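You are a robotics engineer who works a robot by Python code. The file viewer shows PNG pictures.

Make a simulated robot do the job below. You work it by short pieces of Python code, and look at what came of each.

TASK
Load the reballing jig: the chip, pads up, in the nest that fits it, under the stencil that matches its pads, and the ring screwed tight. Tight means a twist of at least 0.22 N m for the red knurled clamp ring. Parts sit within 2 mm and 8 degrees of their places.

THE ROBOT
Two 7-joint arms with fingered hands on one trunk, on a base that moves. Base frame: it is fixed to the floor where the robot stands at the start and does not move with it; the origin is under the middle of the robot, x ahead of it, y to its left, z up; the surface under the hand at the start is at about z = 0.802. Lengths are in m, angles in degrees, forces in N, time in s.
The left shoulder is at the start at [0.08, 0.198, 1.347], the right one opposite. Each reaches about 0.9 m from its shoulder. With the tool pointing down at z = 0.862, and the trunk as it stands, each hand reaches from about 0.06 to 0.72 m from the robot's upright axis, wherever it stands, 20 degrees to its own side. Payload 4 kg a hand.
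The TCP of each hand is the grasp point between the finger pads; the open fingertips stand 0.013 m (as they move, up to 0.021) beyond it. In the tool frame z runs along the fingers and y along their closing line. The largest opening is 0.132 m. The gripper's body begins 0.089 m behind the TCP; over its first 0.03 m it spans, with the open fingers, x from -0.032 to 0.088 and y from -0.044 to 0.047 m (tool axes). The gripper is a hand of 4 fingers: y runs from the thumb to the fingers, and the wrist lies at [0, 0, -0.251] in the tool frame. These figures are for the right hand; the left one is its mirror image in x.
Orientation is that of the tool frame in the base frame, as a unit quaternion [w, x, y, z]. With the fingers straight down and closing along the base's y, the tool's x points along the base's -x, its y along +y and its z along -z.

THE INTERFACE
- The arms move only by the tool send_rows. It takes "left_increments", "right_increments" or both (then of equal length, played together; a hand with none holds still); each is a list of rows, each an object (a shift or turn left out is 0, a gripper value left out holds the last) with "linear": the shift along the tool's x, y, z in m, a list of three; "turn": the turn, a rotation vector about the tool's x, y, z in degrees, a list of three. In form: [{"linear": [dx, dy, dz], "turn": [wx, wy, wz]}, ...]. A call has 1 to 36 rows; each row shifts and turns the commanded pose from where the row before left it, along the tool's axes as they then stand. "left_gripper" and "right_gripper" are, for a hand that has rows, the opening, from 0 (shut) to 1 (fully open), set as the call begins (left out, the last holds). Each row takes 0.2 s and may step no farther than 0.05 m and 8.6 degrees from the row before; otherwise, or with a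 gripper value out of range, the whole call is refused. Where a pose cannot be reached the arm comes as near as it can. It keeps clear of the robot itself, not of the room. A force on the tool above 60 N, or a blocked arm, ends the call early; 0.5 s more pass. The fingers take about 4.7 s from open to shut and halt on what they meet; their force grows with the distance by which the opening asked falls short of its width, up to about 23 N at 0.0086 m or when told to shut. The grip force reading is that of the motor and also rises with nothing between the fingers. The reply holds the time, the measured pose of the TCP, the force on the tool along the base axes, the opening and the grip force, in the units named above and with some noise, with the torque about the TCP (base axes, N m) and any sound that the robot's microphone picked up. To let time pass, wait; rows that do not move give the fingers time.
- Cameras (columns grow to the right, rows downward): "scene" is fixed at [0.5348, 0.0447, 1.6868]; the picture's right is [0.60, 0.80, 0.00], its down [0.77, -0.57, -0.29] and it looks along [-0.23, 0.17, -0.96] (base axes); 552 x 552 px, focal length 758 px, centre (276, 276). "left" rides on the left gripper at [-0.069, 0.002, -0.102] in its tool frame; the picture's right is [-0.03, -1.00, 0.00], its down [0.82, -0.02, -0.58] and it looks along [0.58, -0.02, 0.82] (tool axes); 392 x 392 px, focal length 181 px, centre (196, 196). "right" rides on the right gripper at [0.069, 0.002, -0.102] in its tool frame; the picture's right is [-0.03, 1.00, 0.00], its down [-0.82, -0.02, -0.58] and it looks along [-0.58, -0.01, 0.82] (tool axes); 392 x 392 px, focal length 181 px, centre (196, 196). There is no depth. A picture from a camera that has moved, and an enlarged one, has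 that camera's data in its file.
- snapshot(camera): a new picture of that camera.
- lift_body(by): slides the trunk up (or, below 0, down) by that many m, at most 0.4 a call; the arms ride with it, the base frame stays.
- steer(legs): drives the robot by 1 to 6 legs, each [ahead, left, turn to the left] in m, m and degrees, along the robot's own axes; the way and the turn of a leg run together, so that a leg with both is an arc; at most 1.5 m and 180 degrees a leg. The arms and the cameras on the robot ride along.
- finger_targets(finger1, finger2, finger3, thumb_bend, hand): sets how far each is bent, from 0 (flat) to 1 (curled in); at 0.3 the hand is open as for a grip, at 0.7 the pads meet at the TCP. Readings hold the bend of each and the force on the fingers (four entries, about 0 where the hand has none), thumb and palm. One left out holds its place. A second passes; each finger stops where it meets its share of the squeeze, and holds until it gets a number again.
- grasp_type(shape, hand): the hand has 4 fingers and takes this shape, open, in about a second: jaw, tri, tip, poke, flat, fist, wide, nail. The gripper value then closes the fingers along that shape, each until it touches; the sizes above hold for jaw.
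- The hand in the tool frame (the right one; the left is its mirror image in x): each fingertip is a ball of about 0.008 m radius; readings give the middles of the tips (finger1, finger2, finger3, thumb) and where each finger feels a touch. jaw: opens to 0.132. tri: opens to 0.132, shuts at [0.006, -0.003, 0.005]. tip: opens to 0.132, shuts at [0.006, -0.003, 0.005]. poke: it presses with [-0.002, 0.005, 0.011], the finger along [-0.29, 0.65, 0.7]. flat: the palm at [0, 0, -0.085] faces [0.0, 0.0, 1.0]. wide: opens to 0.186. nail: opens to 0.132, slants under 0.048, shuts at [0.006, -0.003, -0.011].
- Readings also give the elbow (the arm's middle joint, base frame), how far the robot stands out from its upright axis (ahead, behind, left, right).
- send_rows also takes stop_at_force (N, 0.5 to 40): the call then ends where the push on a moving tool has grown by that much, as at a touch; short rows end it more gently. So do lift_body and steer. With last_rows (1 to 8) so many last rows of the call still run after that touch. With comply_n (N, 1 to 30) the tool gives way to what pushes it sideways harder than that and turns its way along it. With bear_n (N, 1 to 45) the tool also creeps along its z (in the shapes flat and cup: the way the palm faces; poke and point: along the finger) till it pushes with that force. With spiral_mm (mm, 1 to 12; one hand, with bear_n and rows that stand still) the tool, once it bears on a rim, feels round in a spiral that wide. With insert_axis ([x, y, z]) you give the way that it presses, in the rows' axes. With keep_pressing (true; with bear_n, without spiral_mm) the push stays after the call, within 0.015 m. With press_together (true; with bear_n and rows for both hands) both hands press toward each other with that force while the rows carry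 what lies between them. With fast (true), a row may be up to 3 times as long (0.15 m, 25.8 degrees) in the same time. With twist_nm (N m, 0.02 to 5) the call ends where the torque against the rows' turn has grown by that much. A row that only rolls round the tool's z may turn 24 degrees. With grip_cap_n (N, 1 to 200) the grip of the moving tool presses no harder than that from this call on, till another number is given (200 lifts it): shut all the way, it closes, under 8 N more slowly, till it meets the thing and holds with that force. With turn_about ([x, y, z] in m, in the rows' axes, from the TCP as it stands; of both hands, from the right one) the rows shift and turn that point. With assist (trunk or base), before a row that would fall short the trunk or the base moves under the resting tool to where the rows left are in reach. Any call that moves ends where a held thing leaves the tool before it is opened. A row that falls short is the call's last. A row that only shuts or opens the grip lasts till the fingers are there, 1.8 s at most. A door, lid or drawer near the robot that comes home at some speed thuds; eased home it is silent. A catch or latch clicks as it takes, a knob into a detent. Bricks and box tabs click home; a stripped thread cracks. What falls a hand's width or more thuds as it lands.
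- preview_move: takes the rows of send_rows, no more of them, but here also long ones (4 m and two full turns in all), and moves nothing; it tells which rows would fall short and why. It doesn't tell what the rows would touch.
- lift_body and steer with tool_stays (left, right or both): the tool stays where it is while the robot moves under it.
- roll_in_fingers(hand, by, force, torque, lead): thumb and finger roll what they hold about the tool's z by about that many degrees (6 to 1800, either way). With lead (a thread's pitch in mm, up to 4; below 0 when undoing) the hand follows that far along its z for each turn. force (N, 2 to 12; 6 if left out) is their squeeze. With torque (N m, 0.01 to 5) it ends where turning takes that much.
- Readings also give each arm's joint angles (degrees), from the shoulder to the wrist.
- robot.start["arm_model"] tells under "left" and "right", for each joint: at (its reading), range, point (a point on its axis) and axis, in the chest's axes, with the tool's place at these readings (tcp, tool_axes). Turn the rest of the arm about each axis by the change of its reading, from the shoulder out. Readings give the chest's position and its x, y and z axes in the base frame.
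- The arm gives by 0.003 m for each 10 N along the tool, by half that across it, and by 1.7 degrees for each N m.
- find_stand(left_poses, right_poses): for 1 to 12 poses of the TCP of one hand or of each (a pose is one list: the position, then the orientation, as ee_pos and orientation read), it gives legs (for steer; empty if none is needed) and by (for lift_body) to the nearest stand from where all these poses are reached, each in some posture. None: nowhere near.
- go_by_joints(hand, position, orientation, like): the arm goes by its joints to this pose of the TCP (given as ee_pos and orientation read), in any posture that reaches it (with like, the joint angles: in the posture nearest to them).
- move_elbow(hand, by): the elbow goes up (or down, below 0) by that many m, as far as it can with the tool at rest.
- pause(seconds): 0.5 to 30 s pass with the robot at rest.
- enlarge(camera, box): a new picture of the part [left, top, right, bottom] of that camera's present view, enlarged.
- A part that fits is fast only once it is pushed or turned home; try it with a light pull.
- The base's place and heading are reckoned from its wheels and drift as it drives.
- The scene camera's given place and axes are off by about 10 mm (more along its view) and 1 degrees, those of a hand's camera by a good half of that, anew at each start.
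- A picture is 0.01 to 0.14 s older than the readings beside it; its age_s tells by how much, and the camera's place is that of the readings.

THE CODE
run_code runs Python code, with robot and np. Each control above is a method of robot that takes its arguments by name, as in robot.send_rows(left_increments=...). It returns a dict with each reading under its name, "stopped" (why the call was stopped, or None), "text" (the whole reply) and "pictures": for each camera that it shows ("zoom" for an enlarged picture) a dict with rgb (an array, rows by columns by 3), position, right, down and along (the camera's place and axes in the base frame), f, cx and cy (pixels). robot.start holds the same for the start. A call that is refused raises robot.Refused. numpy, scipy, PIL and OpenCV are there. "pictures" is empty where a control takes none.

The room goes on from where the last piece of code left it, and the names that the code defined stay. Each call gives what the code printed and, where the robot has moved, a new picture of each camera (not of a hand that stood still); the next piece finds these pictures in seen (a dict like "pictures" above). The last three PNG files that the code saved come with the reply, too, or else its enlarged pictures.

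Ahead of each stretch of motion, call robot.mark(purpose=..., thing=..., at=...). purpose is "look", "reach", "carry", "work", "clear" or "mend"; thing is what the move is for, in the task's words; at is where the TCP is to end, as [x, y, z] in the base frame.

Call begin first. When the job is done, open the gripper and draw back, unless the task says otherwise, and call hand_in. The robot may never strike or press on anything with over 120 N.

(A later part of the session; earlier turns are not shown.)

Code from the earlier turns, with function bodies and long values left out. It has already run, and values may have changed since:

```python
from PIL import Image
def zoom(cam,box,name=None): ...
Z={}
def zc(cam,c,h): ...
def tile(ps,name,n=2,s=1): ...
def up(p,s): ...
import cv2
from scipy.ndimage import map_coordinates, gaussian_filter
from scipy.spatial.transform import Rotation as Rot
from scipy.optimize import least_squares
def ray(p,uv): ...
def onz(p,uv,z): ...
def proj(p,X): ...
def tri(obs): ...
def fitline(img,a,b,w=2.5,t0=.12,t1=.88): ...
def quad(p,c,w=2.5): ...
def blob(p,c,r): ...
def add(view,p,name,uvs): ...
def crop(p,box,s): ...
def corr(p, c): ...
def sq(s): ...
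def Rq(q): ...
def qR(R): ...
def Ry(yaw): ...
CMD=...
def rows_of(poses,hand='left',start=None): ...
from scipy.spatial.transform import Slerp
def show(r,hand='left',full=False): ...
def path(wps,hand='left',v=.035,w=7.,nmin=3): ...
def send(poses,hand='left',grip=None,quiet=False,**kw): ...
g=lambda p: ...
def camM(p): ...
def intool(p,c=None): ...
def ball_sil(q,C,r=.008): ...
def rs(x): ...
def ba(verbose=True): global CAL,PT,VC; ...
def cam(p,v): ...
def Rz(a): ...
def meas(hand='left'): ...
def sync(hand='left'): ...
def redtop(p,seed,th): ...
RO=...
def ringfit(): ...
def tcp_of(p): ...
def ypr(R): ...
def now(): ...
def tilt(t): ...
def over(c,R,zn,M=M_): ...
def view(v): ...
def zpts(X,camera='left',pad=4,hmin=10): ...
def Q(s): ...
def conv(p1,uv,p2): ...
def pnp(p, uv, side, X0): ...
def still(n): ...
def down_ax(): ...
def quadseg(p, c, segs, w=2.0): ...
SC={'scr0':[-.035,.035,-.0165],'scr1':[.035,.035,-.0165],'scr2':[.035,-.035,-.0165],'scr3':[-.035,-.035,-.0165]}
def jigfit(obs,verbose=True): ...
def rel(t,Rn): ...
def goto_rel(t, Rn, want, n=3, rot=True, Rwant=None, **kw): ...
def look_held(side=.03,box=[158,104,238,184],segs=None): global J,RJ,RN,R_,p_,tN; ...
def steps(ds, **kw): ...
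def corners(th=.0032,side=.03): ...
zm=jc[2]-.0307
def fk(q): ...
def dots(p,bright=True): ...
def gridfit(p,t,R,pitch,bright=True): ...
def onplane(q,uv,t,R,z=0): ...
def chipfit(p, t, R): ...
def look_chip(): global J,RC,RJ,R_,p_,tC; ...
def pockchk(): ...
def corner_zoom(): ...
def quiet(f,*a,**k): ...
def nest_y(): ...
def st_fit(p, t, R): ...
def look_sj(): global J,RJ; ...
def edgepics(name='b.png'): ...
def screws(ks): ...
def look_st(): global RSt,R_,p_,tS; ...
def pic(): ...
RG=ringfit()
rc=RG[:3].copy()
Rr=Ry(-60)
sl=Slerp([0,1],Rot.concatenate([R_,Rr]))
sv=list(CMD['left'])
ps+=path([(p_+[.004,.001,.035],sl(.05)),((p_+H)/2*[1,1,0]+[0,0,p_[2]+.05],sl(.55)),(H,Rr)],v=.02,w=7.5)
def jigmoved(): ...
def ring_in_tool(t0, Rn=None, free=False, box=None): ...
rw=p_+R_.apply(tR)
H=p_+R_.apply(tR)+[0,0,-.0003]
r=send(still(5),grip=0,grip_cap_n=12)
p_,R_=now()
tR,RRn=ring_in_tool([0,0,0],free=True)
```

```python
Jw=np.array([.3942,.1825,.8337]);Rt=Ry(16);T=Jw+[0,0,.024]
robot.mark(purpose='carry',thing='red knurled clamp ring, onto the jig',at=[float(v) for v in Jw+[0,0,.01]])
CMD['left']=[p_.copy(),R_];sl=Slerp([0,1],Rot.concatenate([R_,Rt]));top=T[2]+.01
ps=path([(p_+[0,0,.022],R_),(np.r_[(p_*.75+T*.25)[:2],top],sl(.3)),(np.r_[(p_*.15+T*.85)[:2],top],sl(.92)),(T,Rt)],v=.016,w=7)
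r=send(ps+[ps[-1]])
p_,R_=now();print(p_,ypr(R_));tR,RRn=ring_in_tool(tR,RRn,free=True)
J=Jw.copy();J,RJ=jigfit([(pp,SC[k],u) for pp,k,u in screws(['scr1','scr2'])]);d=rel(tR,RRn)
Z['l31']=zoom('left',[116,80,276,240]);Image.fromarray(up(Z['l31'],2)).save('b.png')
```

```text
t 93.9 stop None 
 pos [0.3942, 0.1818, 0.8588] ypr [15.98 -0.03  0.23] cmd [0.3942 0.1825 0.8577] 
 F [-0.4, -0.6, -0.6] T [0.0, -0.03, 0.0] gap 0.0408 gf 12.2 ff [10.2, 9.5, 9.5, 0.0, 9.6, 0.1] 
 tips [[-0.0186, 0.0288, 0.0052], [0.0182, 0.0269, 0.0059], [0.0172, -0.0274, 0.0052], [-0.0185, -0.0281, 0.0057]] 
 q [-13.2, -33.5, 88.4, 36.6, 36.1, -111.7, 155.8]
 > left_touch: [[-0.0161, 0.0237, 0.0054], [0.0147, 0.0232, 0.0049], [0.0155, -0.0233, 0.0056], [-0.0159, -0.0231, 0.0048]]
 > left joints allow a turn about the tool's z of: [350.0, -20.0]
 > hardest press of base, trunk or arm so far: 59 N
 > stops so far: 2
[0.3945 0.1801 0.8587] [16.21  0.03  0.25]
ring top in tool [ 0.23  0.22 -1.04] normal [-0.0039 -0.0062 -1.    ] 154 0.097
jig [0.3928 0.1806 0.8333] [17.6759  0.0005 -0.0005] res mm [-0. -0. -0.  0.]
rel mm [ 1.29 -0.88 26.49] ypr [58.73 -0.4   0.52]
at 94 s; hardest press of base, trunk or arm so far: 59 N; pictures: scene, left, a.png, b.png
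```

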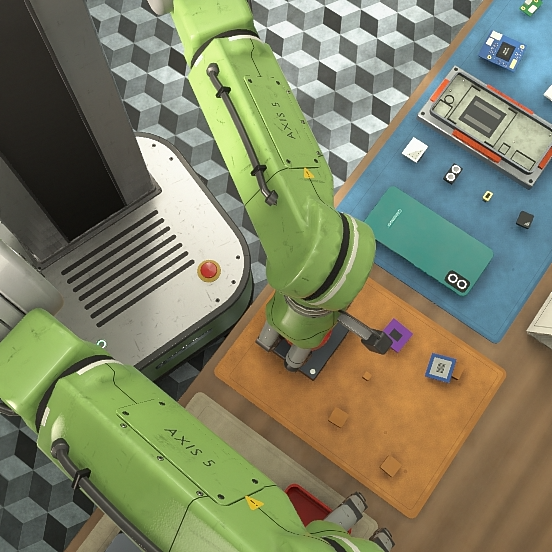

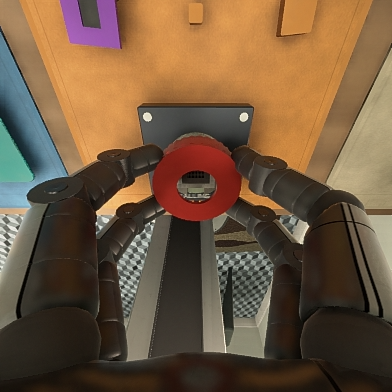

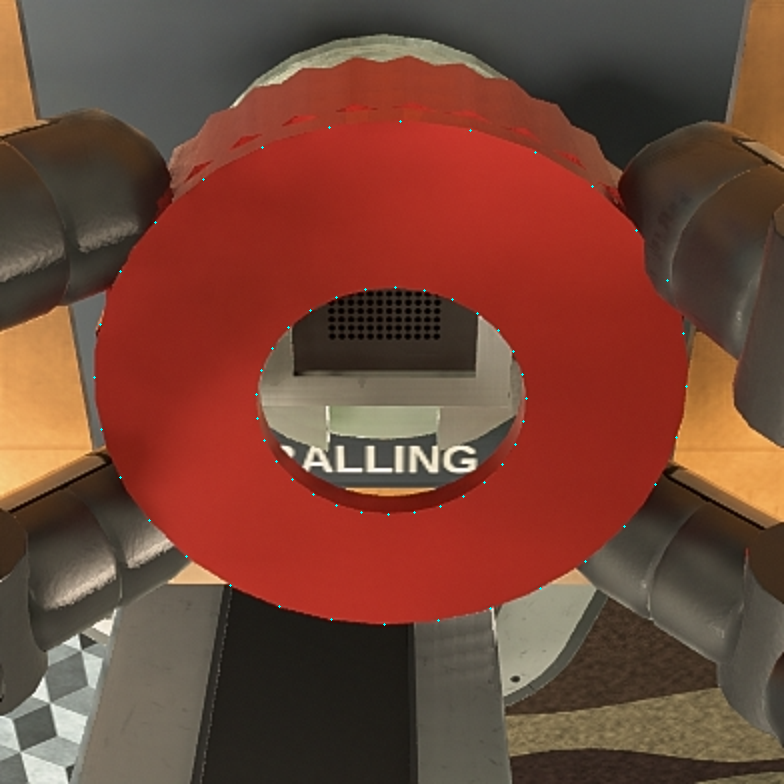

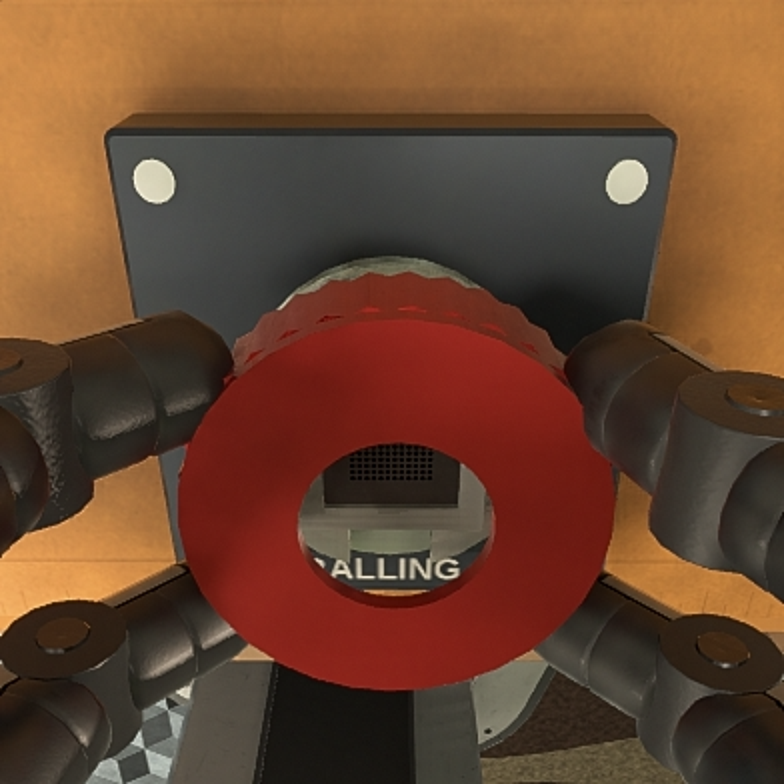

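```python
def look_ring(ks=('scr1','scr2')):
    global p_,R_,tR,RRn,J,RJ
    p_,R_=now();tR,RRn=ring_in_tool(tR,RRn,free=True);J,RJ=jigfit([(pp,SC[k],u) for pp,k,u in screws(ks)]);return rel(tR,RRn)
r=steps([[-d[0]*u,-d[1]*u,-z] for u,z in ((.5,.002),(.9,.005),(1,.0075),(1,.0075))])
d=look_ring()
if np.linalg.norm(d[:2])<.0012:
    r=steps([[-d[0]*.7,-d[1]*.7,-z] for z in np.arange(.0015,.0151,.0015)],stop_at_force=3)
    d=look_ring()
```

```text
t 95.2 stop None 
 pos [0.3945, 0.1812, 0.8487] ypr [15.98  0.08  0.24] cmd [0.393  0.1805 0.8512] 
 F [0.8, -0.1, -0.2] T [-0.02, -0.02, 0.01] gap 0.0408 gf 12.1 ff [10.2, 9.5, 9.5, 0.1, 9.5, 0.0] 
 tips [[-0.0186, 0.0288, 0.0052], [0.0182, 0.0269, 0.0059], [0.0172, -0.0274, 0.0052], [-0.0185, -0.0281, 0.0057]] 
 q [-13.2, -33.1, 86.1, 38.3, 35.8, -111.1, 155.4]
 > left_touch: [[-0.0165, 0.0237, 0.0051], [0.0162, 0.0223, 0.0049], [0.0158, -0.0228, 0.0052], [-0.0157, -0.0231, 0.005]]
 > left joints allow a turn about the tool's z of: [340.0, -20.0]
 > hardest press of base, trunk or arm so far: 59 N
 > stops so far: 2
ring top in tool [ 0.21  0.22 -1.06] normal [ 0.0002 -0.0053 -1.    ] 175 0.111
jig [0.3935 0.1823 0.8353] [17.6058 -0.0018 -0.0005] res mm [ 0. -0. -0. -0.]
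rel mm [-0.38  0.03 18.08] ypr [58.64 -0.49  0.4 ]
t 97.4 stop stopped in row 9 (left hand): the force on the tool changed by as much as was asked; the commanded pose now lies on the row's line, as far along as the tool got 
 pos [0.3945, 0.182, 0.8397] ypr [15.98 -0.02  0.11] cmd [0.3945 0.182  0.8397] 
 F [-1.0, -2.6, -0.2] T [-0.05, 0.02, 0.06] gap 0.0406 gf 11.6 ff [10.4, 10.4, 11.7, 0.1, 11.5, 0.0] 
 tips [[-0.0186, 0.0288, 0.0052], [0.0182, 0.0269, 0.0059], [0.0172, -0.0274, 0.0052], [-0.0183, -0.028, 0.0047]] 
 q [-13.0, -32.4, 84.5, 37.9, 35.1, -109.4, 154.4]
 > left_touch: [[-0.0163, 0.0246, 0.0049], [0.0162, 0.0229, 0.0048], [0.0165, -0.0226, 0.0059], [-0.0159, -0.0236, 0.0049]]
 > left joints allow a turn about the tool's z of: [340.0, -20.0]
 > hardest press of base, trunk or arm so far: 59 N
 > stops so far: 2
 > stopped in row 9 (left hand): the force on the tool changed by as much as was asked; the commanded pose now lies on the row's line, as far along as the tool got
ring top in tool [ 0.33  0.14 -1.02] normal [ 0.0004  0.0043 -1.    ] 172 0.084
jig [0.3945 0.1808 0.833 ] [17.5177  0.0001 -0.0021] res mm [-0.  0. -0. -0.]
rel mm [ 0.26 -0.04  8.81] ypr [58.65  0.09  0.06]
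at 97 s; hardest press of base, trunk or arm so far: 59 N; pictures: scene, left, a.png
```

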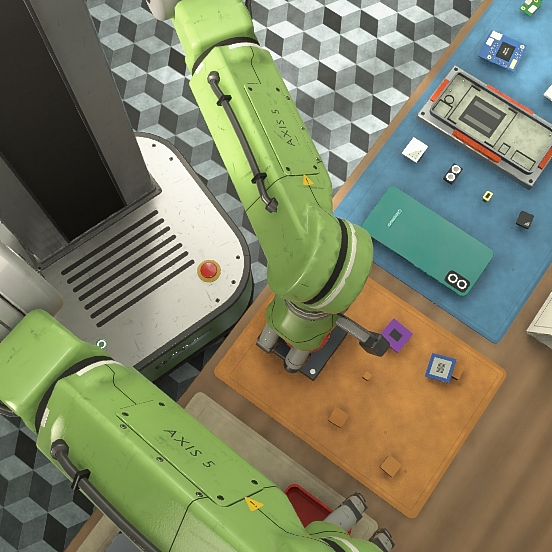

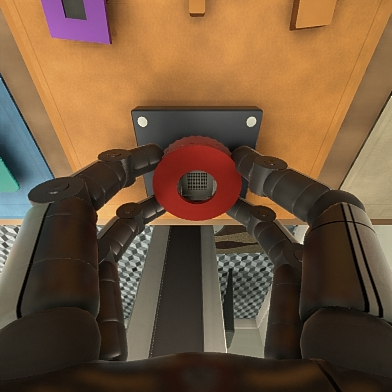

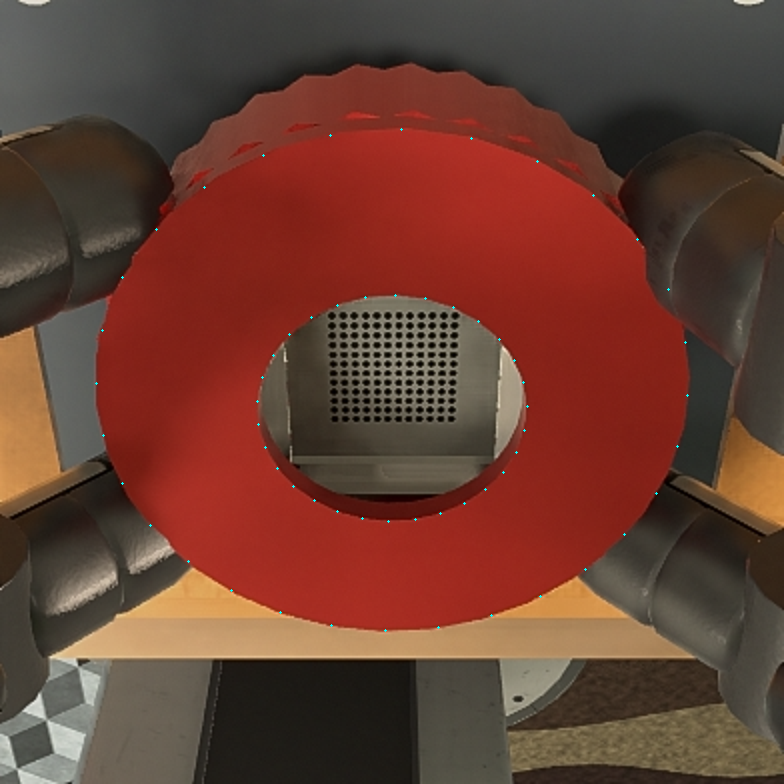

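```python
robot.mark(purpose='work',thing='red knurled clamp ring, screwed down',at=[float(v) for v in Jw+[0,0,.0035]])
def turn(angs,first=None,**kw):
    rows=[{'turn':[0,0,float(a)]} for a in angs]
    if first is not None: rows[0]['linear']=[float(v) for v in first]
    r=robot.send_rows(left_increments=rows,**kw);show(r);return r
def near_screws():
    y=(ypr(now()[1])[0]-17.6+45)%360//90
    return [('scr1','scr2'),('scr0','scr1'),('scr0','scr3'),('scr2','scr3')][int(y)]
r=turn([0,0,5,10]+[15]*11,first=R_.inv().apply([-.0002,-.0005,0]),bear_n=3,twist_nm=.15)
d=look_ring(near_screws())
```

```text
t 100.9 stop None 
 pos [0.3953, 0.1832, 0.8395] ypr [-164.13    0.02   -0.11] cmd [0.3945 0.182  0.8397] 
 F [4.4, 1.8, 0.6] T [-0.04, 0.0, 0.02] gap 0.0408 gf 12.4 ff [11.0, 12.0, 12.5, 0.0, 11.0, 0.0] 
 tips [[-0.0186, 0.0288, 0.0052], [0.0179, 0.0283, 0.0051], [0.0183, -0.0269, 0.0046], [-0.0183, -0.028, 0.0047]] 
 q [-13.0, -26.4, 67.1, 56.2, 40.4, -119.3, -20.6]
 > left_touch: [[-0.016, 0.0239, 0.0053], [0.0156, 0.0227, 0.0056], [0.016, -0.0229, 0.0051], [-0.0147, -0.0231, 0.0054]]
 > left joints allow a turn about the tool's z of: [160.0, -200.0]
 > hardest press of base, trunk or arm so far: 59 N
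 > stops so far: 2
ring top in tool [ 0.56  0.57 -1.39] normal [ 0.0031  0.0016 -1.    ] 139 0.063
jig [0.3944 0.1822 0.8336] [17.5881  0.      0.0002] res mm [ 0. -0.  0.  0.]
rel mm [-0.23 -0.03  8.14] ypr [-121.52    0.06    0.01]
at 101 s; hardest press of base, trunk or arm so far: 59 N; pictures: scene, left, a.png
```

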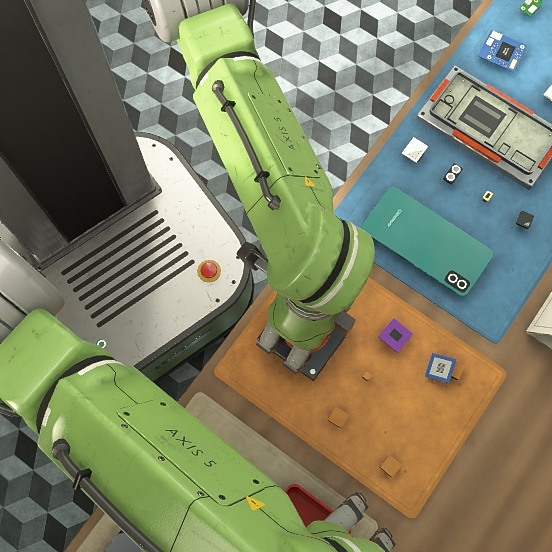

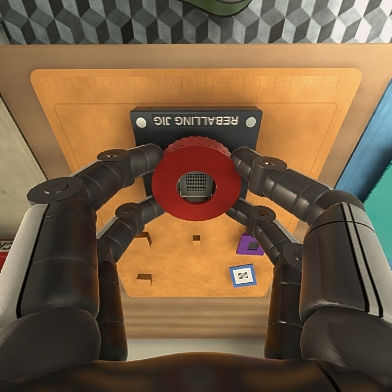

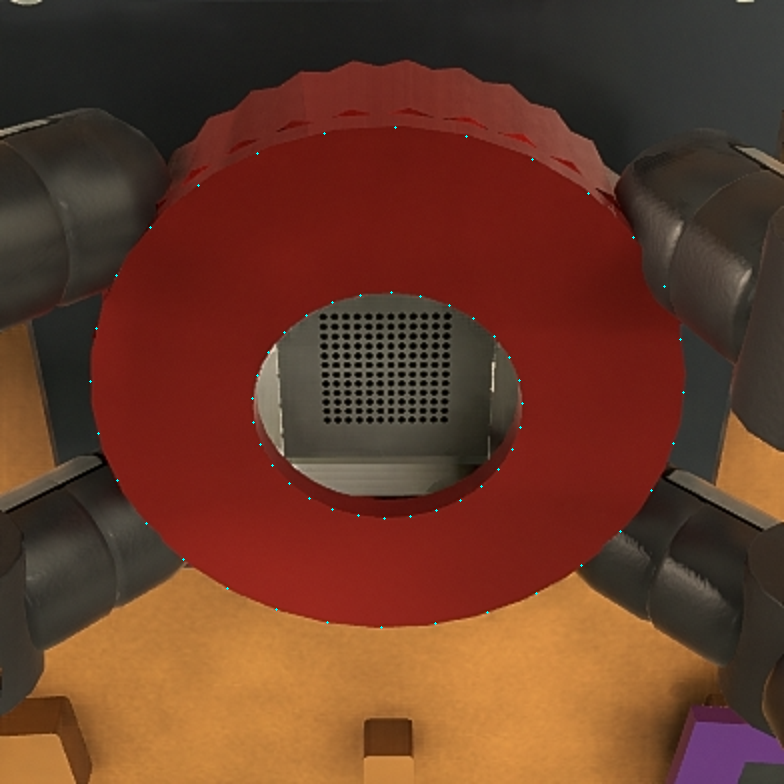

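```python
def relief(r,k=.00018):
    F=np.array(r.get('left_mean force') or r['left_force']);F[2]=0;return Rq(r['left_orientation']).inv().apply(np.clip(F*k,-.001,.001))
def prof(total,mx):
    n=int(np.ceil(abs(total)/mx+1.7));w=np.minimum(1,np.minimum(np.arange(n)+1,n-np.arange(n))/2.5);return list(w/w.sum()*total)
r=turn(prof(140,17),first=relief(r),bear_n=3,twist_nm=.15)
def regrip(back):
    global r
    robot.mark(purpose='reach',thing='red knurled clamp ring, new grip for the next turn',at=r['left_ee_pos'])
    r=turn([0],left_gripper=.054/.132)
    r=turn(prof(-back,23))
    return look_ring(near_screws())
if not r['stopped']: d=regrip(320)
```

```text
t 103.3 stop None 
 pos [0.3952, 0.1817, 0.8387] ypr [55.95 -0.1  -0.05] cmd [0.3945 0.182  0.8397] 
 F [0.2, -1.8, 3.3] T [-0.01, -0.02, 0.05] gap 0.0411 gf 11.9 ff [11.3, 11.5, 12.0, 0.0, 12.4, 0.1] 
 tips [[-0.0186, 0.0288, 0.0052], [0.0179, 0.0283, 0.0051], [0.018, -0.0268, 0.0039], [-0.0183, -0.028, 0.0047]] 
 q [-13.0, -19.1, 51.0, 70.1, 45.3, -127.5, -155.5]
 > left_touch: [[-0.0162, 0.0243, 0.0051], [0.0163, 0.0229, 0.0044], [0.0163, -0.023, 0.0041], [-0.0161, -0.0227, 0.005]]
 > left joints allow a turn about the tool's z of: [20.0, -340.0]
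 > hardest press of base, trunk or arm so far: 59 N
 > stops so far: 2
t 104.5 stop None 
 pos [0.3951, 0.1832, 0.8375] ypr [56.31 -0.11  0.2 ] cmd [0.3945 0.182  0.8397] 
 F [0.1, 0.2, -0.2] T [-0.01, 0.0, -0.02] gap 0.0546 gf 0.2 ff [0.0, 0.0, 0.0, 0.0, 0.0, 0.0] 
 tips [[-0.0187, 0.0351, 0.0049], [0.0178, 0.0347, 0.0052], [0.018, -0.0354, 0.005], [-0.0185, -0.0349, 0.0047]] 
 q [-12.9, -19.1, 51.0, 70.0, 45.2, -127.4, -155.3]
 > left_mean force: [0.02, -1.45, 1.46]
 > right_mean force: [0.11, -0.18, 0.04]
 > left joints allow a turn about the tool's z of: [20.0, -340.0]
 > hardest press of base, trunk or arm so far: 59 N
 > stops so far: 2
t 108.4 stop None 
 pos [0.3948, 0.1839, 0.8393] ypr [16.1  -0.16  0.32] cmd [0.3945 0.182  0.8397] 
 F [-0.4, -0.2, 0.0] T [0.0, -0.03, 0.0] gap 0.0545 gf 0.1 ff [0.1, 0.0, 0.0, 0.1, 0.1, 0.0] 
 tips [[-0.0187, 0.0351, 0.0049], [0.0178, 0.0347, 0.0052], [0.018, -0.0354, 0.005], [-0.0185, -0.0349, 0.0047]] 
 q [-13.1, -33.1, 87.2, 34.9, 34.1, -107.8, 153.9]
 > left joints allow a turn about the tool's z of: [340.0, -20.0]
 > hardest press of base, trunk or arm so far: 59 N
 > stops so far: 2
ring top in tool [ 0.2  -0.66 -1.9 ] normal [ 0.0014  0.0049 -1.    ] 177 0.088
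jig [0.3918 0.1813 0.833 ] [17.5052  0.001  -0.0016] res mm [-0.  0.  0. -0.]
rel mm [ 0.23 -0.02  7.42] ypr [58.84 -0.16 -0.12]
at 108 s; hardest press of base, trunk or arm so far: 59 N; pictures: scene, left, a.png
```

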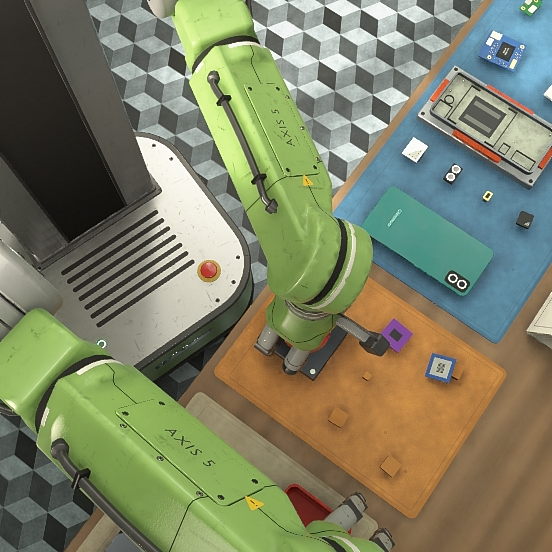

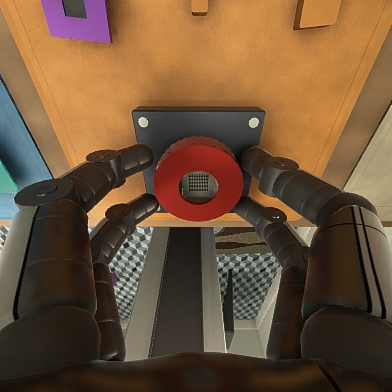

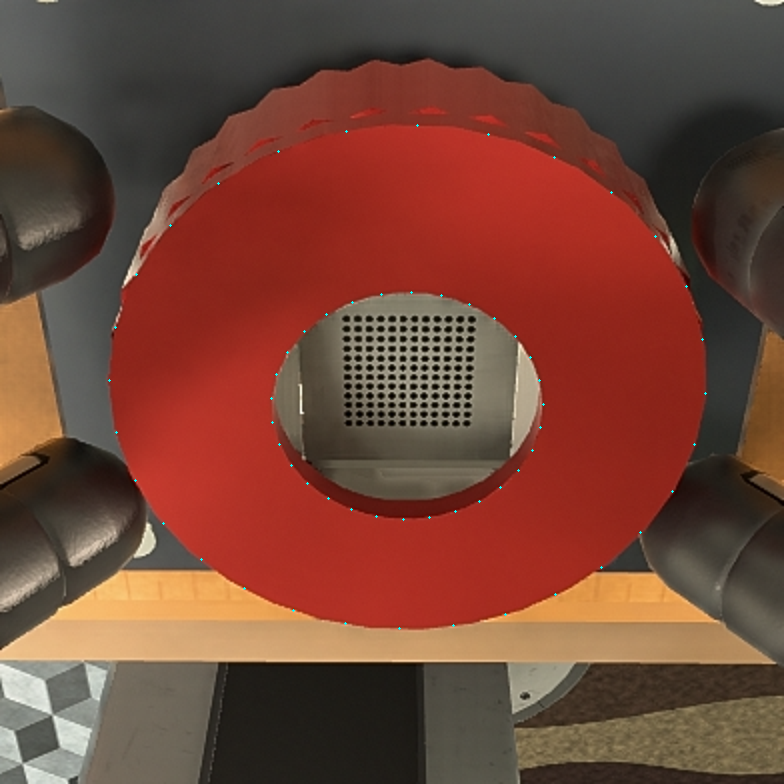

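```python
def stroke(total=320):
    global r
    robot.mark(purpose='work',thing='red knurled clamp ring, screwed down',at=[float(v) for v in np.array(r['left_ee_pos'])-[0,0,.0013]])
    sh=tR-[.0004,.0003,-.001]
    r=turn([0,0],first=sh*.8,left_gripper=0.,grip_cap_n=12)
    if min(np.array(r['left_finger forces'])[[0,1,2,4]])<4: r=turn([0,0,0])
    r=turn(prof(total,17),bear_n=2,twist_nm=.15)
stroke()
if not r['stopped']: d=regrip(320)
else: p_,R_=now();tR,RRn=ring_in_tool(tR,RRn,free=True)
```

```text
t 109.2 stop None 
 pos [0.3942, 0.1828, 0.8401] ypr [16.1  -0.16  0.32] cmd [0.3945 0.182  0.8397] 
 F [-0.3, -0.5, 0.5] T [0.0, 0.02, 0.03] gap 0.0466 gf 6.5 ff [0.4, 0.3, 1.0, 0.0, 0.1, 0.1] 
 tips [[-0.0185, 0.0313, 0.0052], [0.0175, 0.0311, 0.0049], [0.0184, -0.0312, 0.005], [-0.0175, -0.0325, 0.0049]] 
 q [-13.2, -33.0, 87.2, 34.8, 34.1, -107.9, 154.0]
 > left_touch: [[-0.015, 0.0243, 0.0056], [0.0133, 0.0246, 0.0048], [0.015, -0.0247, 0.006], -]
 > left joints allow a turn about the tool's z of: [340.0, -20.0]
 > hardest press of base, trunk or arm so far: 59 N
 > stops so far: 2
t 109.9 stop None 
 pos [0.3941, 0.1827, 0.8396] ypr [16.1  -0.16  0.32] cmd [0.3945 0.182  0.8397] 
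 F [0.1, 0.2, -0.5] T [0.01, -0.02, 0.02] gap 0.0426 gf 12.2 ff [11.0, 9.2, 9.9, 0.0, 8.9, 0.0] 
 tips [[-0.0181, 0.0286, 0.0051], [0.0184, 0.0277, 0.0054], [0.0185, -0.0293, 0.0046], [-0.0191, -0.0279, 0.0051]] 
 q [-13.2, -33.0, 87.1, 34.8, 34.1, -107.8, 153.9]
 > left_mean force: [-0.04, 0.15, 0.05]
 > left_touch: [[-0.0161, 0.0246, 0.0043], [0.0149, 0.0244, 0.0049], [0.0151, -0.0252, 0.0044], [-0.0149, -0.024, 0.0048]]
 > right_mean force: [0.01, 0.04, -0.15]
 > left joints allow a turn about the tool's z of: [340.0, -20.0]
 > hardest press of base, trunk or arm so far: 59 N
 > stops so far: 2
t 114.6 stop None 
 pos [0.3934, 0.1815, 0.8382] ypr [56.05  0.01 -0.26] cmd [0.3945 0.182  0.8397] 
 F [0.4, 1.3, 1.7] T [0.03, 0.05, 0.03] gap 0.0425 gf 12.2 ff [12.0, 10.2, 9.8, 0.0, 10.9, 0.1] 
 tips [[-0.0181, 0.0286, 0.0051], [0.018, 0.0282, 0.004], [0.0185, -0.0293, 0.0046], [-0.0191, -0.0279, 0.0051]] 
 q [-12.9, -20.5, 53.8, 68.0, 44.5, -126.0, -156.3]
 > left_touch: [[-0.0158, 0.0236, 0.0053], [0.015, 0.024, 0.0048], [0.0149, -0.0257, 0.0039], [-0.0151, -0.0235, 0.0055]]
 > left joints allow a turn about the tool's z of: [20.0, -340.0]
 > hardest press of base, trunk or arm so far: 59 N
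 > stops so far: 2
t 116.1 stop None 
 pos [0.3949, 0.1818, 0.8362] ypr [56.46  0.22 -0.4 ] cmd [0.3945 0.182  0.8397] 
 F [0.1, 0.2, 0.2] T [0.02, -0.02, 0.01] gap 0.0538 gf 0.1 ff [0.0, 0.1, 0.0, 0.0, 0.0, 0.1] 
 tips [[-0.0176, 0.034, 0.0045], [0.0184, 0.0343, 0.0054], [0.0177, -0.0334, 0.0042], [-0.0181, -0.0346, 0.0043]] 
 q [-12.9, -20.5, 53.8, 68.0, 44.5, -125.8, -156.2]
 > left_mean force: [0.18, 0.67, 0.9]
 > right_mean force: [-0.08, -0.07, 0.09]
 > left joints allow a turn about the tool's z of: [20.0, -340.0]
 > hardest press of base, trunk or arm so far: 59 N
 > stops so far: 2
t 119.7 stop None 
 pos [0.3943, 0.1827, 0.837] ypr [16.21 -0.24  0.08] cmd [0.3945 0.182  0.8397] 
 F [0.1, 0.9, 0.0] T [0.04, -0.01, 0.03] gap 0.0543 gf 0.0 ff [0.1, 0.0, 0.0, 0.0, 0.0, 0.0] 
 tips [[-0.0174, 0.0346, 0.0046], [0.0184, 0.0343, 0.0054], [0.0177, -0.0334, 0.0042], [-0.0181, -0.0346, 0.0043]] 
 q [-13.1, -33.5, 89.1, 32.4, 33.4, -106.3, 153.3]
 > left joints allow a turn about the tool's z of: [340.0, -20.0]
 > hardest press of base, trunk or arm so far: 59 N
 > stops so far: 2
ring top in tool [ 0.62  0.21 -2.21] normal [-0.0005  0.0009 -1.    ] 179 0.089
jig [0.3932 0.182  0.8333] [17.6041  0.0001 -0.0006] res mm [-0.  0. -0. -0.]
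rel mm [ 0.31 -0.04  6.22] ypr [58.9  -0.19 -0.01]
at 120 s; hardest press of base, trunk or arm so far: 59 N; pictures: scene, a.png
```

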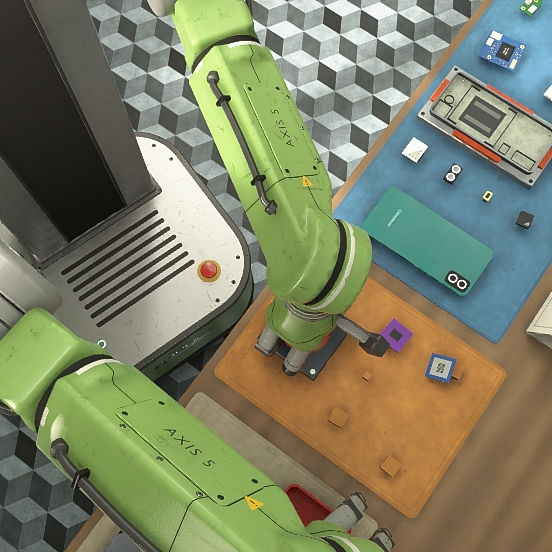

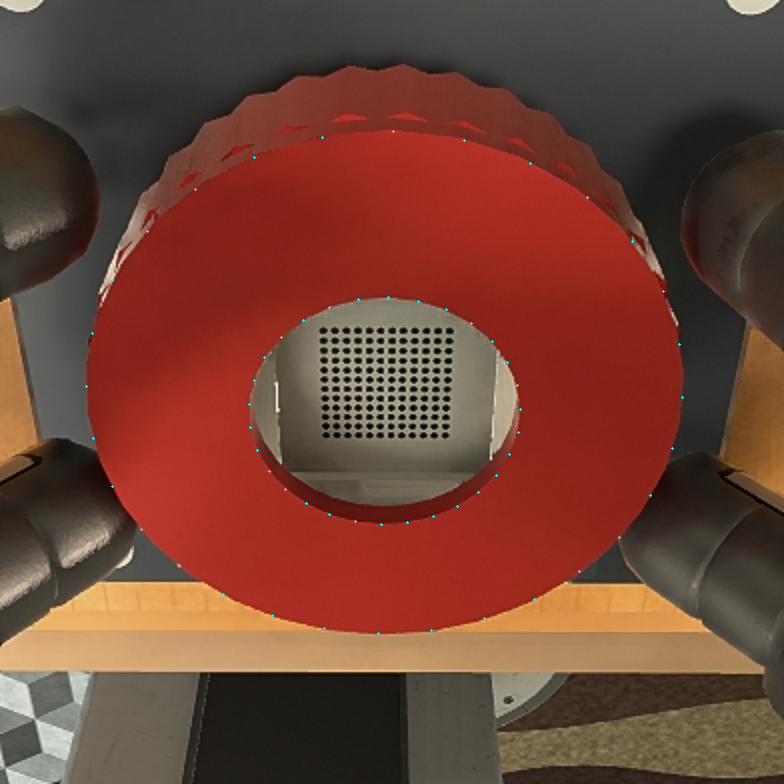

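```python
def stroke(total=320,mx=13,cap=6,tw=.12):
    global r
    robot.mark(purpose='work',thing='red knurled clamp ring, screwed down',at=[float(v) for v in np.array(r['left_ee_pos'])-[0,0,.0013]])
    sh=tR-[.0004,.0003,-.001]
    r=turn([0]*5,first=sh*.8,left_gripper=0.,grip_cap_n=cap)
    if min(np.array(r['left_finger forces'])[[0,1,2,4]])<2: r=turn([0,0,0])
    r=turn(prof(total,mx),bear_n=2,twist_nm=tw)
stroke()
if not r['stopped']: d=regrip(320)
else: p_,R_=now();tR,RRn=ring_in_tool(tR,RRn,free=True)
```

```text
t 120.9 stop None 
 pos [0.3939, 0.1827, 0.8372] ypr [16.1  -0.16  0.32] cmd [0.3945 0.182  0.8397] 
 F [-0.2, -1.8, -0.4] T [0.02, 0.0, -0.03] gap 0.0432 gf 6.4 ff [4.7, 4.2, 4.5, 0.0, 4.2, 0.0] 
 tips [[-0.0179, 0.0285, 0.0054], [0.0179, 0.0291, 0.0057], [0.0179, -0.0275, 0.0046], [-0.0193, -0.0283, 0.0043]] 
 q [-13.2, -33.6, 89.2, 32.5, 33.4, -106.4, 153.1]
 > left_mean force: [0.13, -0.14, -0.02]
 > left_touch: [[-0.015, 0.0242, 0.0047], [0.0149, 0.0229, 0.005], [0.015, -0.0237, 0.0052], [-0.0166, -0.0239, 0.0048]]
 > right_mean force: [-0.03, -0.05, 0.17]
 > left joints allow a turn about the tool's z of: [340.0, -20.0]
 > hardest press of base, trunk or arm so far: 59 N
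 > stops so far: 2
t 126.7 stop None 
 pos [0.3949, 0.1824, 0.8341] ypr [55.95  0.05 -0.1 ] cmd [0.3945 0.182  0.8397] 
 F [1.4, 0.2, 2.4] T [-0.02, -0.01, 0.03] gap 0.0432 gf 6.2 ff [5.1, 5.0, 5.3, 0.0, 5.9, 0.0] 
 tips [[-0.0175, 0.0284, 0.005], [0.0177, 0.028, 0.0046], [0.0179, -0.0275, 0.0046], [-0.0183, -0.0289, 0.0044]] 
 q [-13.0, -21.5, 56.1, 66.0, 43.9, -125.1, -156.8]
 > left_touch: [[-0.0152, 0.0244, 0.0052], [0.0158, 0.0227, 0.0049], [0.0145, -0.0237, 0.0046], [-0.016, -0.0243, 0.005]]
 > left joints allow a turn about the tool's z of: [20.0, -340.0]
 > hardest press of base, trunk or arm so far: 59 N
 > stops so far: 2
t 128.1 stop None 
 pos [0.3953, 0.1827, 0.8336] ypr [56.21  0.05  0.16] cmd [0.3945 0.182  0.8397] 
 F [0.0, 0.4, 0.1] T [0.0, 0.02, 0.01] gap 0.0533 gf 0.1 ff [0.0, 0.0, 0.0, 0.0, 0.0, 0.0] 
 tips [[-0.0178, 0.0343, 0.0051], [0.018, 0.0345, 0.0048], [0.0178, -0.0349, 0.0056], [-0.0192, -0.0354, 0.0045]] 
 q [-13.0, -21.4, 56.0, 65.9, 43.8, -125.1, -156.8]
 > left_mean force: [0.64, 0.04, 0.81]
 > right_mean force: [0.18, 0.24, -0.06]
 > left joints allow a turn about the tool's z of: [20.0, -340.0]
 > hardest press of base, trunk or arm so far: 59 N
 > stops so far: 2
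t 131.7 stop None 
 pos [0.3946, 0.1822, 0.8341] ypr [16.21  0.02 -0.11] cmd [0.3945 0.182  0.8397] 
 F [-0.9, 0.2, -0.4] T [0.02, 0.03, -0.01] gap 0.0536 gf 0.1 ff [0.1, 0.0, 0.1, 0.0, 0.0, 0.1] 
 tips [[-0.0178, 0.0343, 0.0051], [0.018, 0.0345, 0.0048], [0.0178, -0.0349, 0.0056], [-0.0192, -0.0354, 0.0045]] 
 q [-13.0, -34.4, 94.5, 25.0, 31.9, -102.4, 151.3]
 > left joints allow a turn about the tool's z of: [340.0, -20.0]
 > hardest press of base, trunk or arm so far: 59 N
 > stops so far: 2
ring top in tool [-0.13  0.26 -2.22] normal [ 0.0019 -0.0004 -1.    ] 180 0.085
jig [0.3929 0.1813 0.8329] [17.6848  0.0007 -0.0001] res mm [-0. -0.  0.  0.]
rel mm [ 0.25 -0.04  4.83] ypr [58.91 -0.    0.06]
at 132 s; hardest press of base, trunk or arm so far: 59 N; pictures: scene, a.png
```

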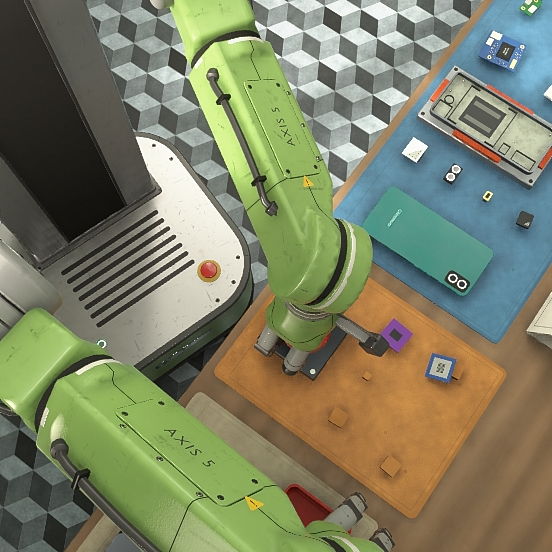

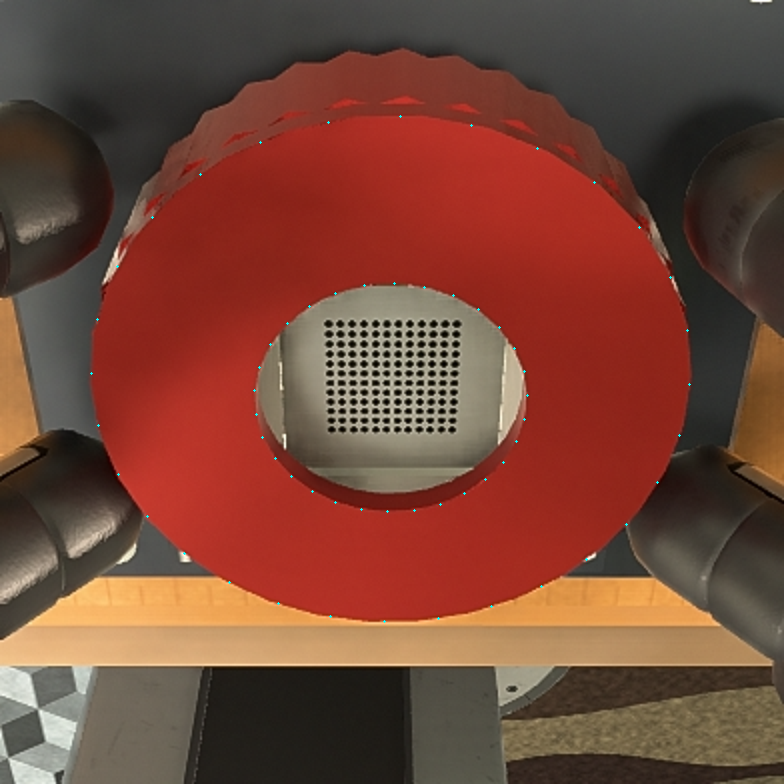

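```python
stroke(total=300,mx=9,cap=8,tw=.12)
p_,R_=now();tR,RRn=ring_in_tool(tR,RRn,free=True)
Z['s40']=zc('scene',(306,333),52);tile([Z['jig2'],Z['s40']],'b.png')
```

```text
t 133.0 stop None 
 pos [0.3942, 0.1817, 0.8344] ypr [16.1   0.02 -0.11] cmd [0.3945 0.182  0.8397] 
 F [0.5, -0.3, -1.0] T [-0.03, 0.0, 0.04] gap 0.0414 gf 7.8 ff [6.7, 6.6, 6.7, 0.0, 6.3, 0.0] 
 tips [[-0.0171, 0.0294, 0.0048], [0.0181, 0.0277, 0.0055], [0.0177, -0.0279, 0.0052], [-0.0189, -0.0286, 0.0052]] 
 q [-12.9, -34.3, 94.2, 25.6, 32.2, -103.1, 151.4]
 > left_mean force: [0.23, 0.02, 0.04]
 > left_touch: [[-0.0161, 0.0237, 0.0051], [0.0146, 0.0244, 0.0051], [0.0158, -0.0233, 0.0047], [-0.0158, -0.0225, 0.0046]]
 > right_mean force: [0.08, 0.11, -0.1]
 > left joints allow a turn about the tool's z of: [340.0, -20.0]
 > hardest press of base, trunk or arm so far: 59 N
 > stops so far: 2
t 137.6 stop stopped in row 20 (left hand): the torque grew by the amount asked; the commanded pose is now the measured one 
 pos [0.3951, 0.1821, 0.8341] ypr [-140.99    0.04   -0.11] cmd [0.3945 0.182  0.8397] 
 F [1.6, 1.4, -0.3] T [-0.01, 0.02, -0.12] gap 0.0414 gf 8.1 ff [7.2, 7.0, 7.8, 0.1, 6.6, 0.0] 
 tips [[-0.0191, 0.0282, 0.0052], [0.0181, 0.0277, 0.0055], [0.0177, -0.0279, 0.0052], [-0.0189, -0.0286, 0.0052]] 
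 q [-13.0, -30.9, 80.1, 42.8, 36.7, -112.4, -1.1]
 > left_touch: [[-0.0164, 0.0224, 0.0056], [0.0152, 0.0241, 0.0053], [0.0161, -0.0227, 0.0045], [-0.0162, -0.0231, 0.0048]]
 > left joints allow a turn about the tool's z of: [180.0, -170.0]
 > hardest press of base, trunk or arm so far: 59 N
 > stops so far: 2
 > stopped in row 20 (left hand): the torque grew by the amount asked; the commanded pose is now the measured one
ring top in tool [ 0.79  0.26 -2.55] normal [ 0.0019  0.0001 -1.    ] 139 0.072
at 138 s; hardest press of base, trunk or arm so far: 59 N; pictures: scene, left, a.png, b.png
```

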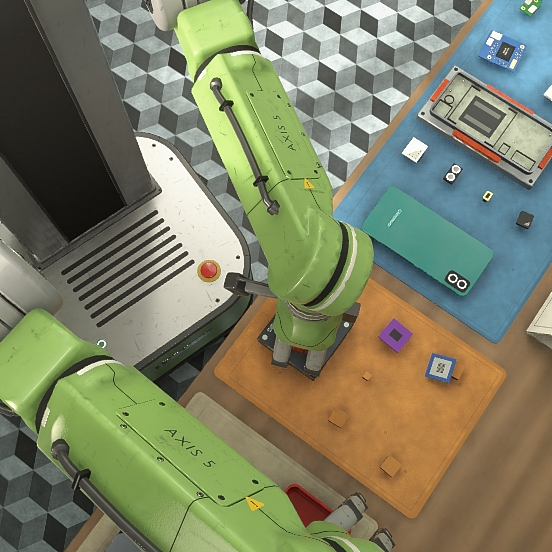

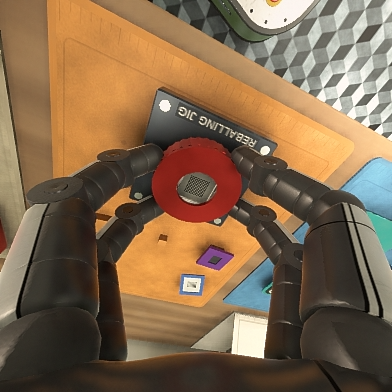

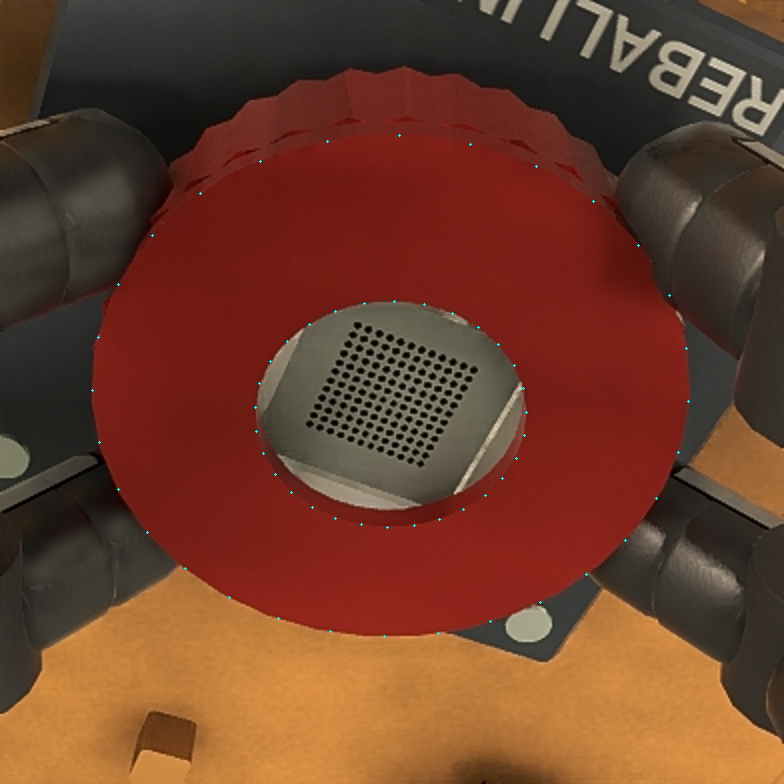

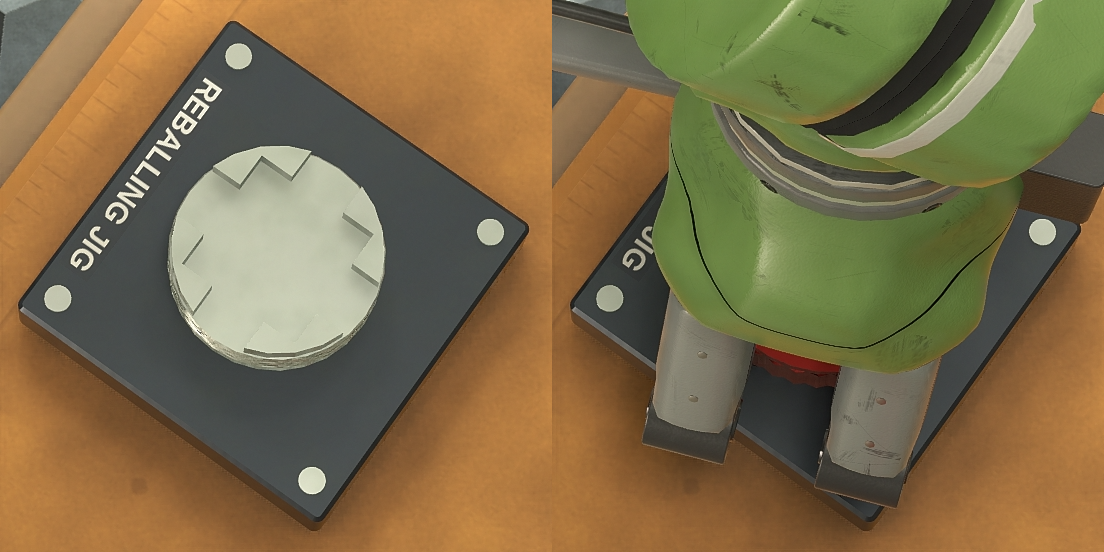

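```python
robot.mark(purpose='work',thing='red knurled clamp ring, tightened',at=r['left_ee_pos'])
def knurl():
    # phase of the knurl's teeth in the hand picture, to see slip
    return zc('left',(196,143),16)
k0=knurl()
tot=0
r=turn([0,1,2,2,0],left_gripper=0.,grip_cap_n=14,twist_nm=.42);tot+=5
hist=[r['left_ft_torque'][2]]
while hist[-1]<.29 and tot<40 and not r['stopped']:
    a=4 if hist[-1]<.2 else 2.5
    r=quiet(turn,[a/2,a/2,0],twist_nm=max(.12,.38-hist[-1]));tot+=a;hist.append(r['left_ft_torque'][2]);print(tot,r['left_ft_torque'],r['left_force'],r['stopped'],[l for l in r['text'].split('\n') if 'sound' in l or 'heard' in l])
show(r)
k1=knurl();tile([k0,k1],'c.png')
Z['s41']=zc('scene',(306,333),52);tile([Z['s40'],Z['s41']],'b.png')
d=look_ring(('scr0','scr3'))
```

```text
t 138.6 stop None 
 pos [0.3952, 0.1821, 0.8339] ypr [-145.09    0.14   -0.44] cmd [0.3945 0.182  0.8397] 
 F [1.1, -1.2, 0.5] T [0.01, 0.07, 0.28] gap 0.0404 gf 13.5 ff [12.9, 14.2, 12.9, 0.0, 13.4, 0.0] 
 tips [[-0.0179, 0.0282, 0.0047], [0.0181, 0.0277, 0.0055], [0.0177, -0.0279, 0.0052], [-0.0192, -0.0261, 0.0049]] 
 q [-13.1, -30.6, 79.6, 43.2, 36.5, -112.6, -5.0]
 > left_touch: [[-0.0161, 0.0235, 0.0054], [0.0158, 0.0226, 0.0052], [0.0157, -0.0233, 0.0055], [-0.0157, -0.0226, 0.005]]
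 > left joints allow a turn about the tool's z of: [170.0, -180.0]
 > hardest press of base, trunk or arm so far: 59 N
 > stops so far: 2
7.5 [0.03, 0.07, 0.3] [0.9, -0.3, 1.7] None []
t 139.3 stop None 
 pos [0.3951, 0.182, 0.8338] ypr [-147.84    0.14   -0.08] cmd [0.3945 0.182  0.8397] 
 F [0.9, -0.3, 1.7] T [0.03, 0.07, 0.3] gap 0.0404 gf 14.3 ff [12.8, 14.5, 13.3, 0.1, 13.9, 0.1] 
 tips [[-0.0179, 0.0282, 0.0047], [0.0181, 0.0277, 0.0055], [0.0177, -0.0279, 0.0052], [-0.0192, -0.0261, 0.0049]] 
 q [-13.0, -30.8, 79.3, 43.7, 36.7, -112.5, -7.8]
 > left_touch: [[-0.016, 0.0224, 0.0038], [0.0166, 0.0241, 0.0043], [0.0157, -0.0231, 0.0046], [-0.0163, -0.0231, 0.0054]]
 > left joints allow a turn about the tool's z of: [170.0, -180.0]
 > hardest press of base, trunk or arm so far: 59 N
 > stops so far: 2
ring top in tool [ 0.87  0.26 -2.82] normal [ 0.0055  0.0014 -1.    ] 126 0.079
jig [0.3947 0.1831 0.8327] [17.5843 -0.001   0.0002] res mm [ 0. -0. -0.  0.]
rel mm [-0.23 -0.08  4.21] ypr [-105.11   -0.11   -0.18]
at 139 s; hardest press of base, trunk or arm so far: 59 N; pictures: scene, left, c.png, b.png, a.png
```

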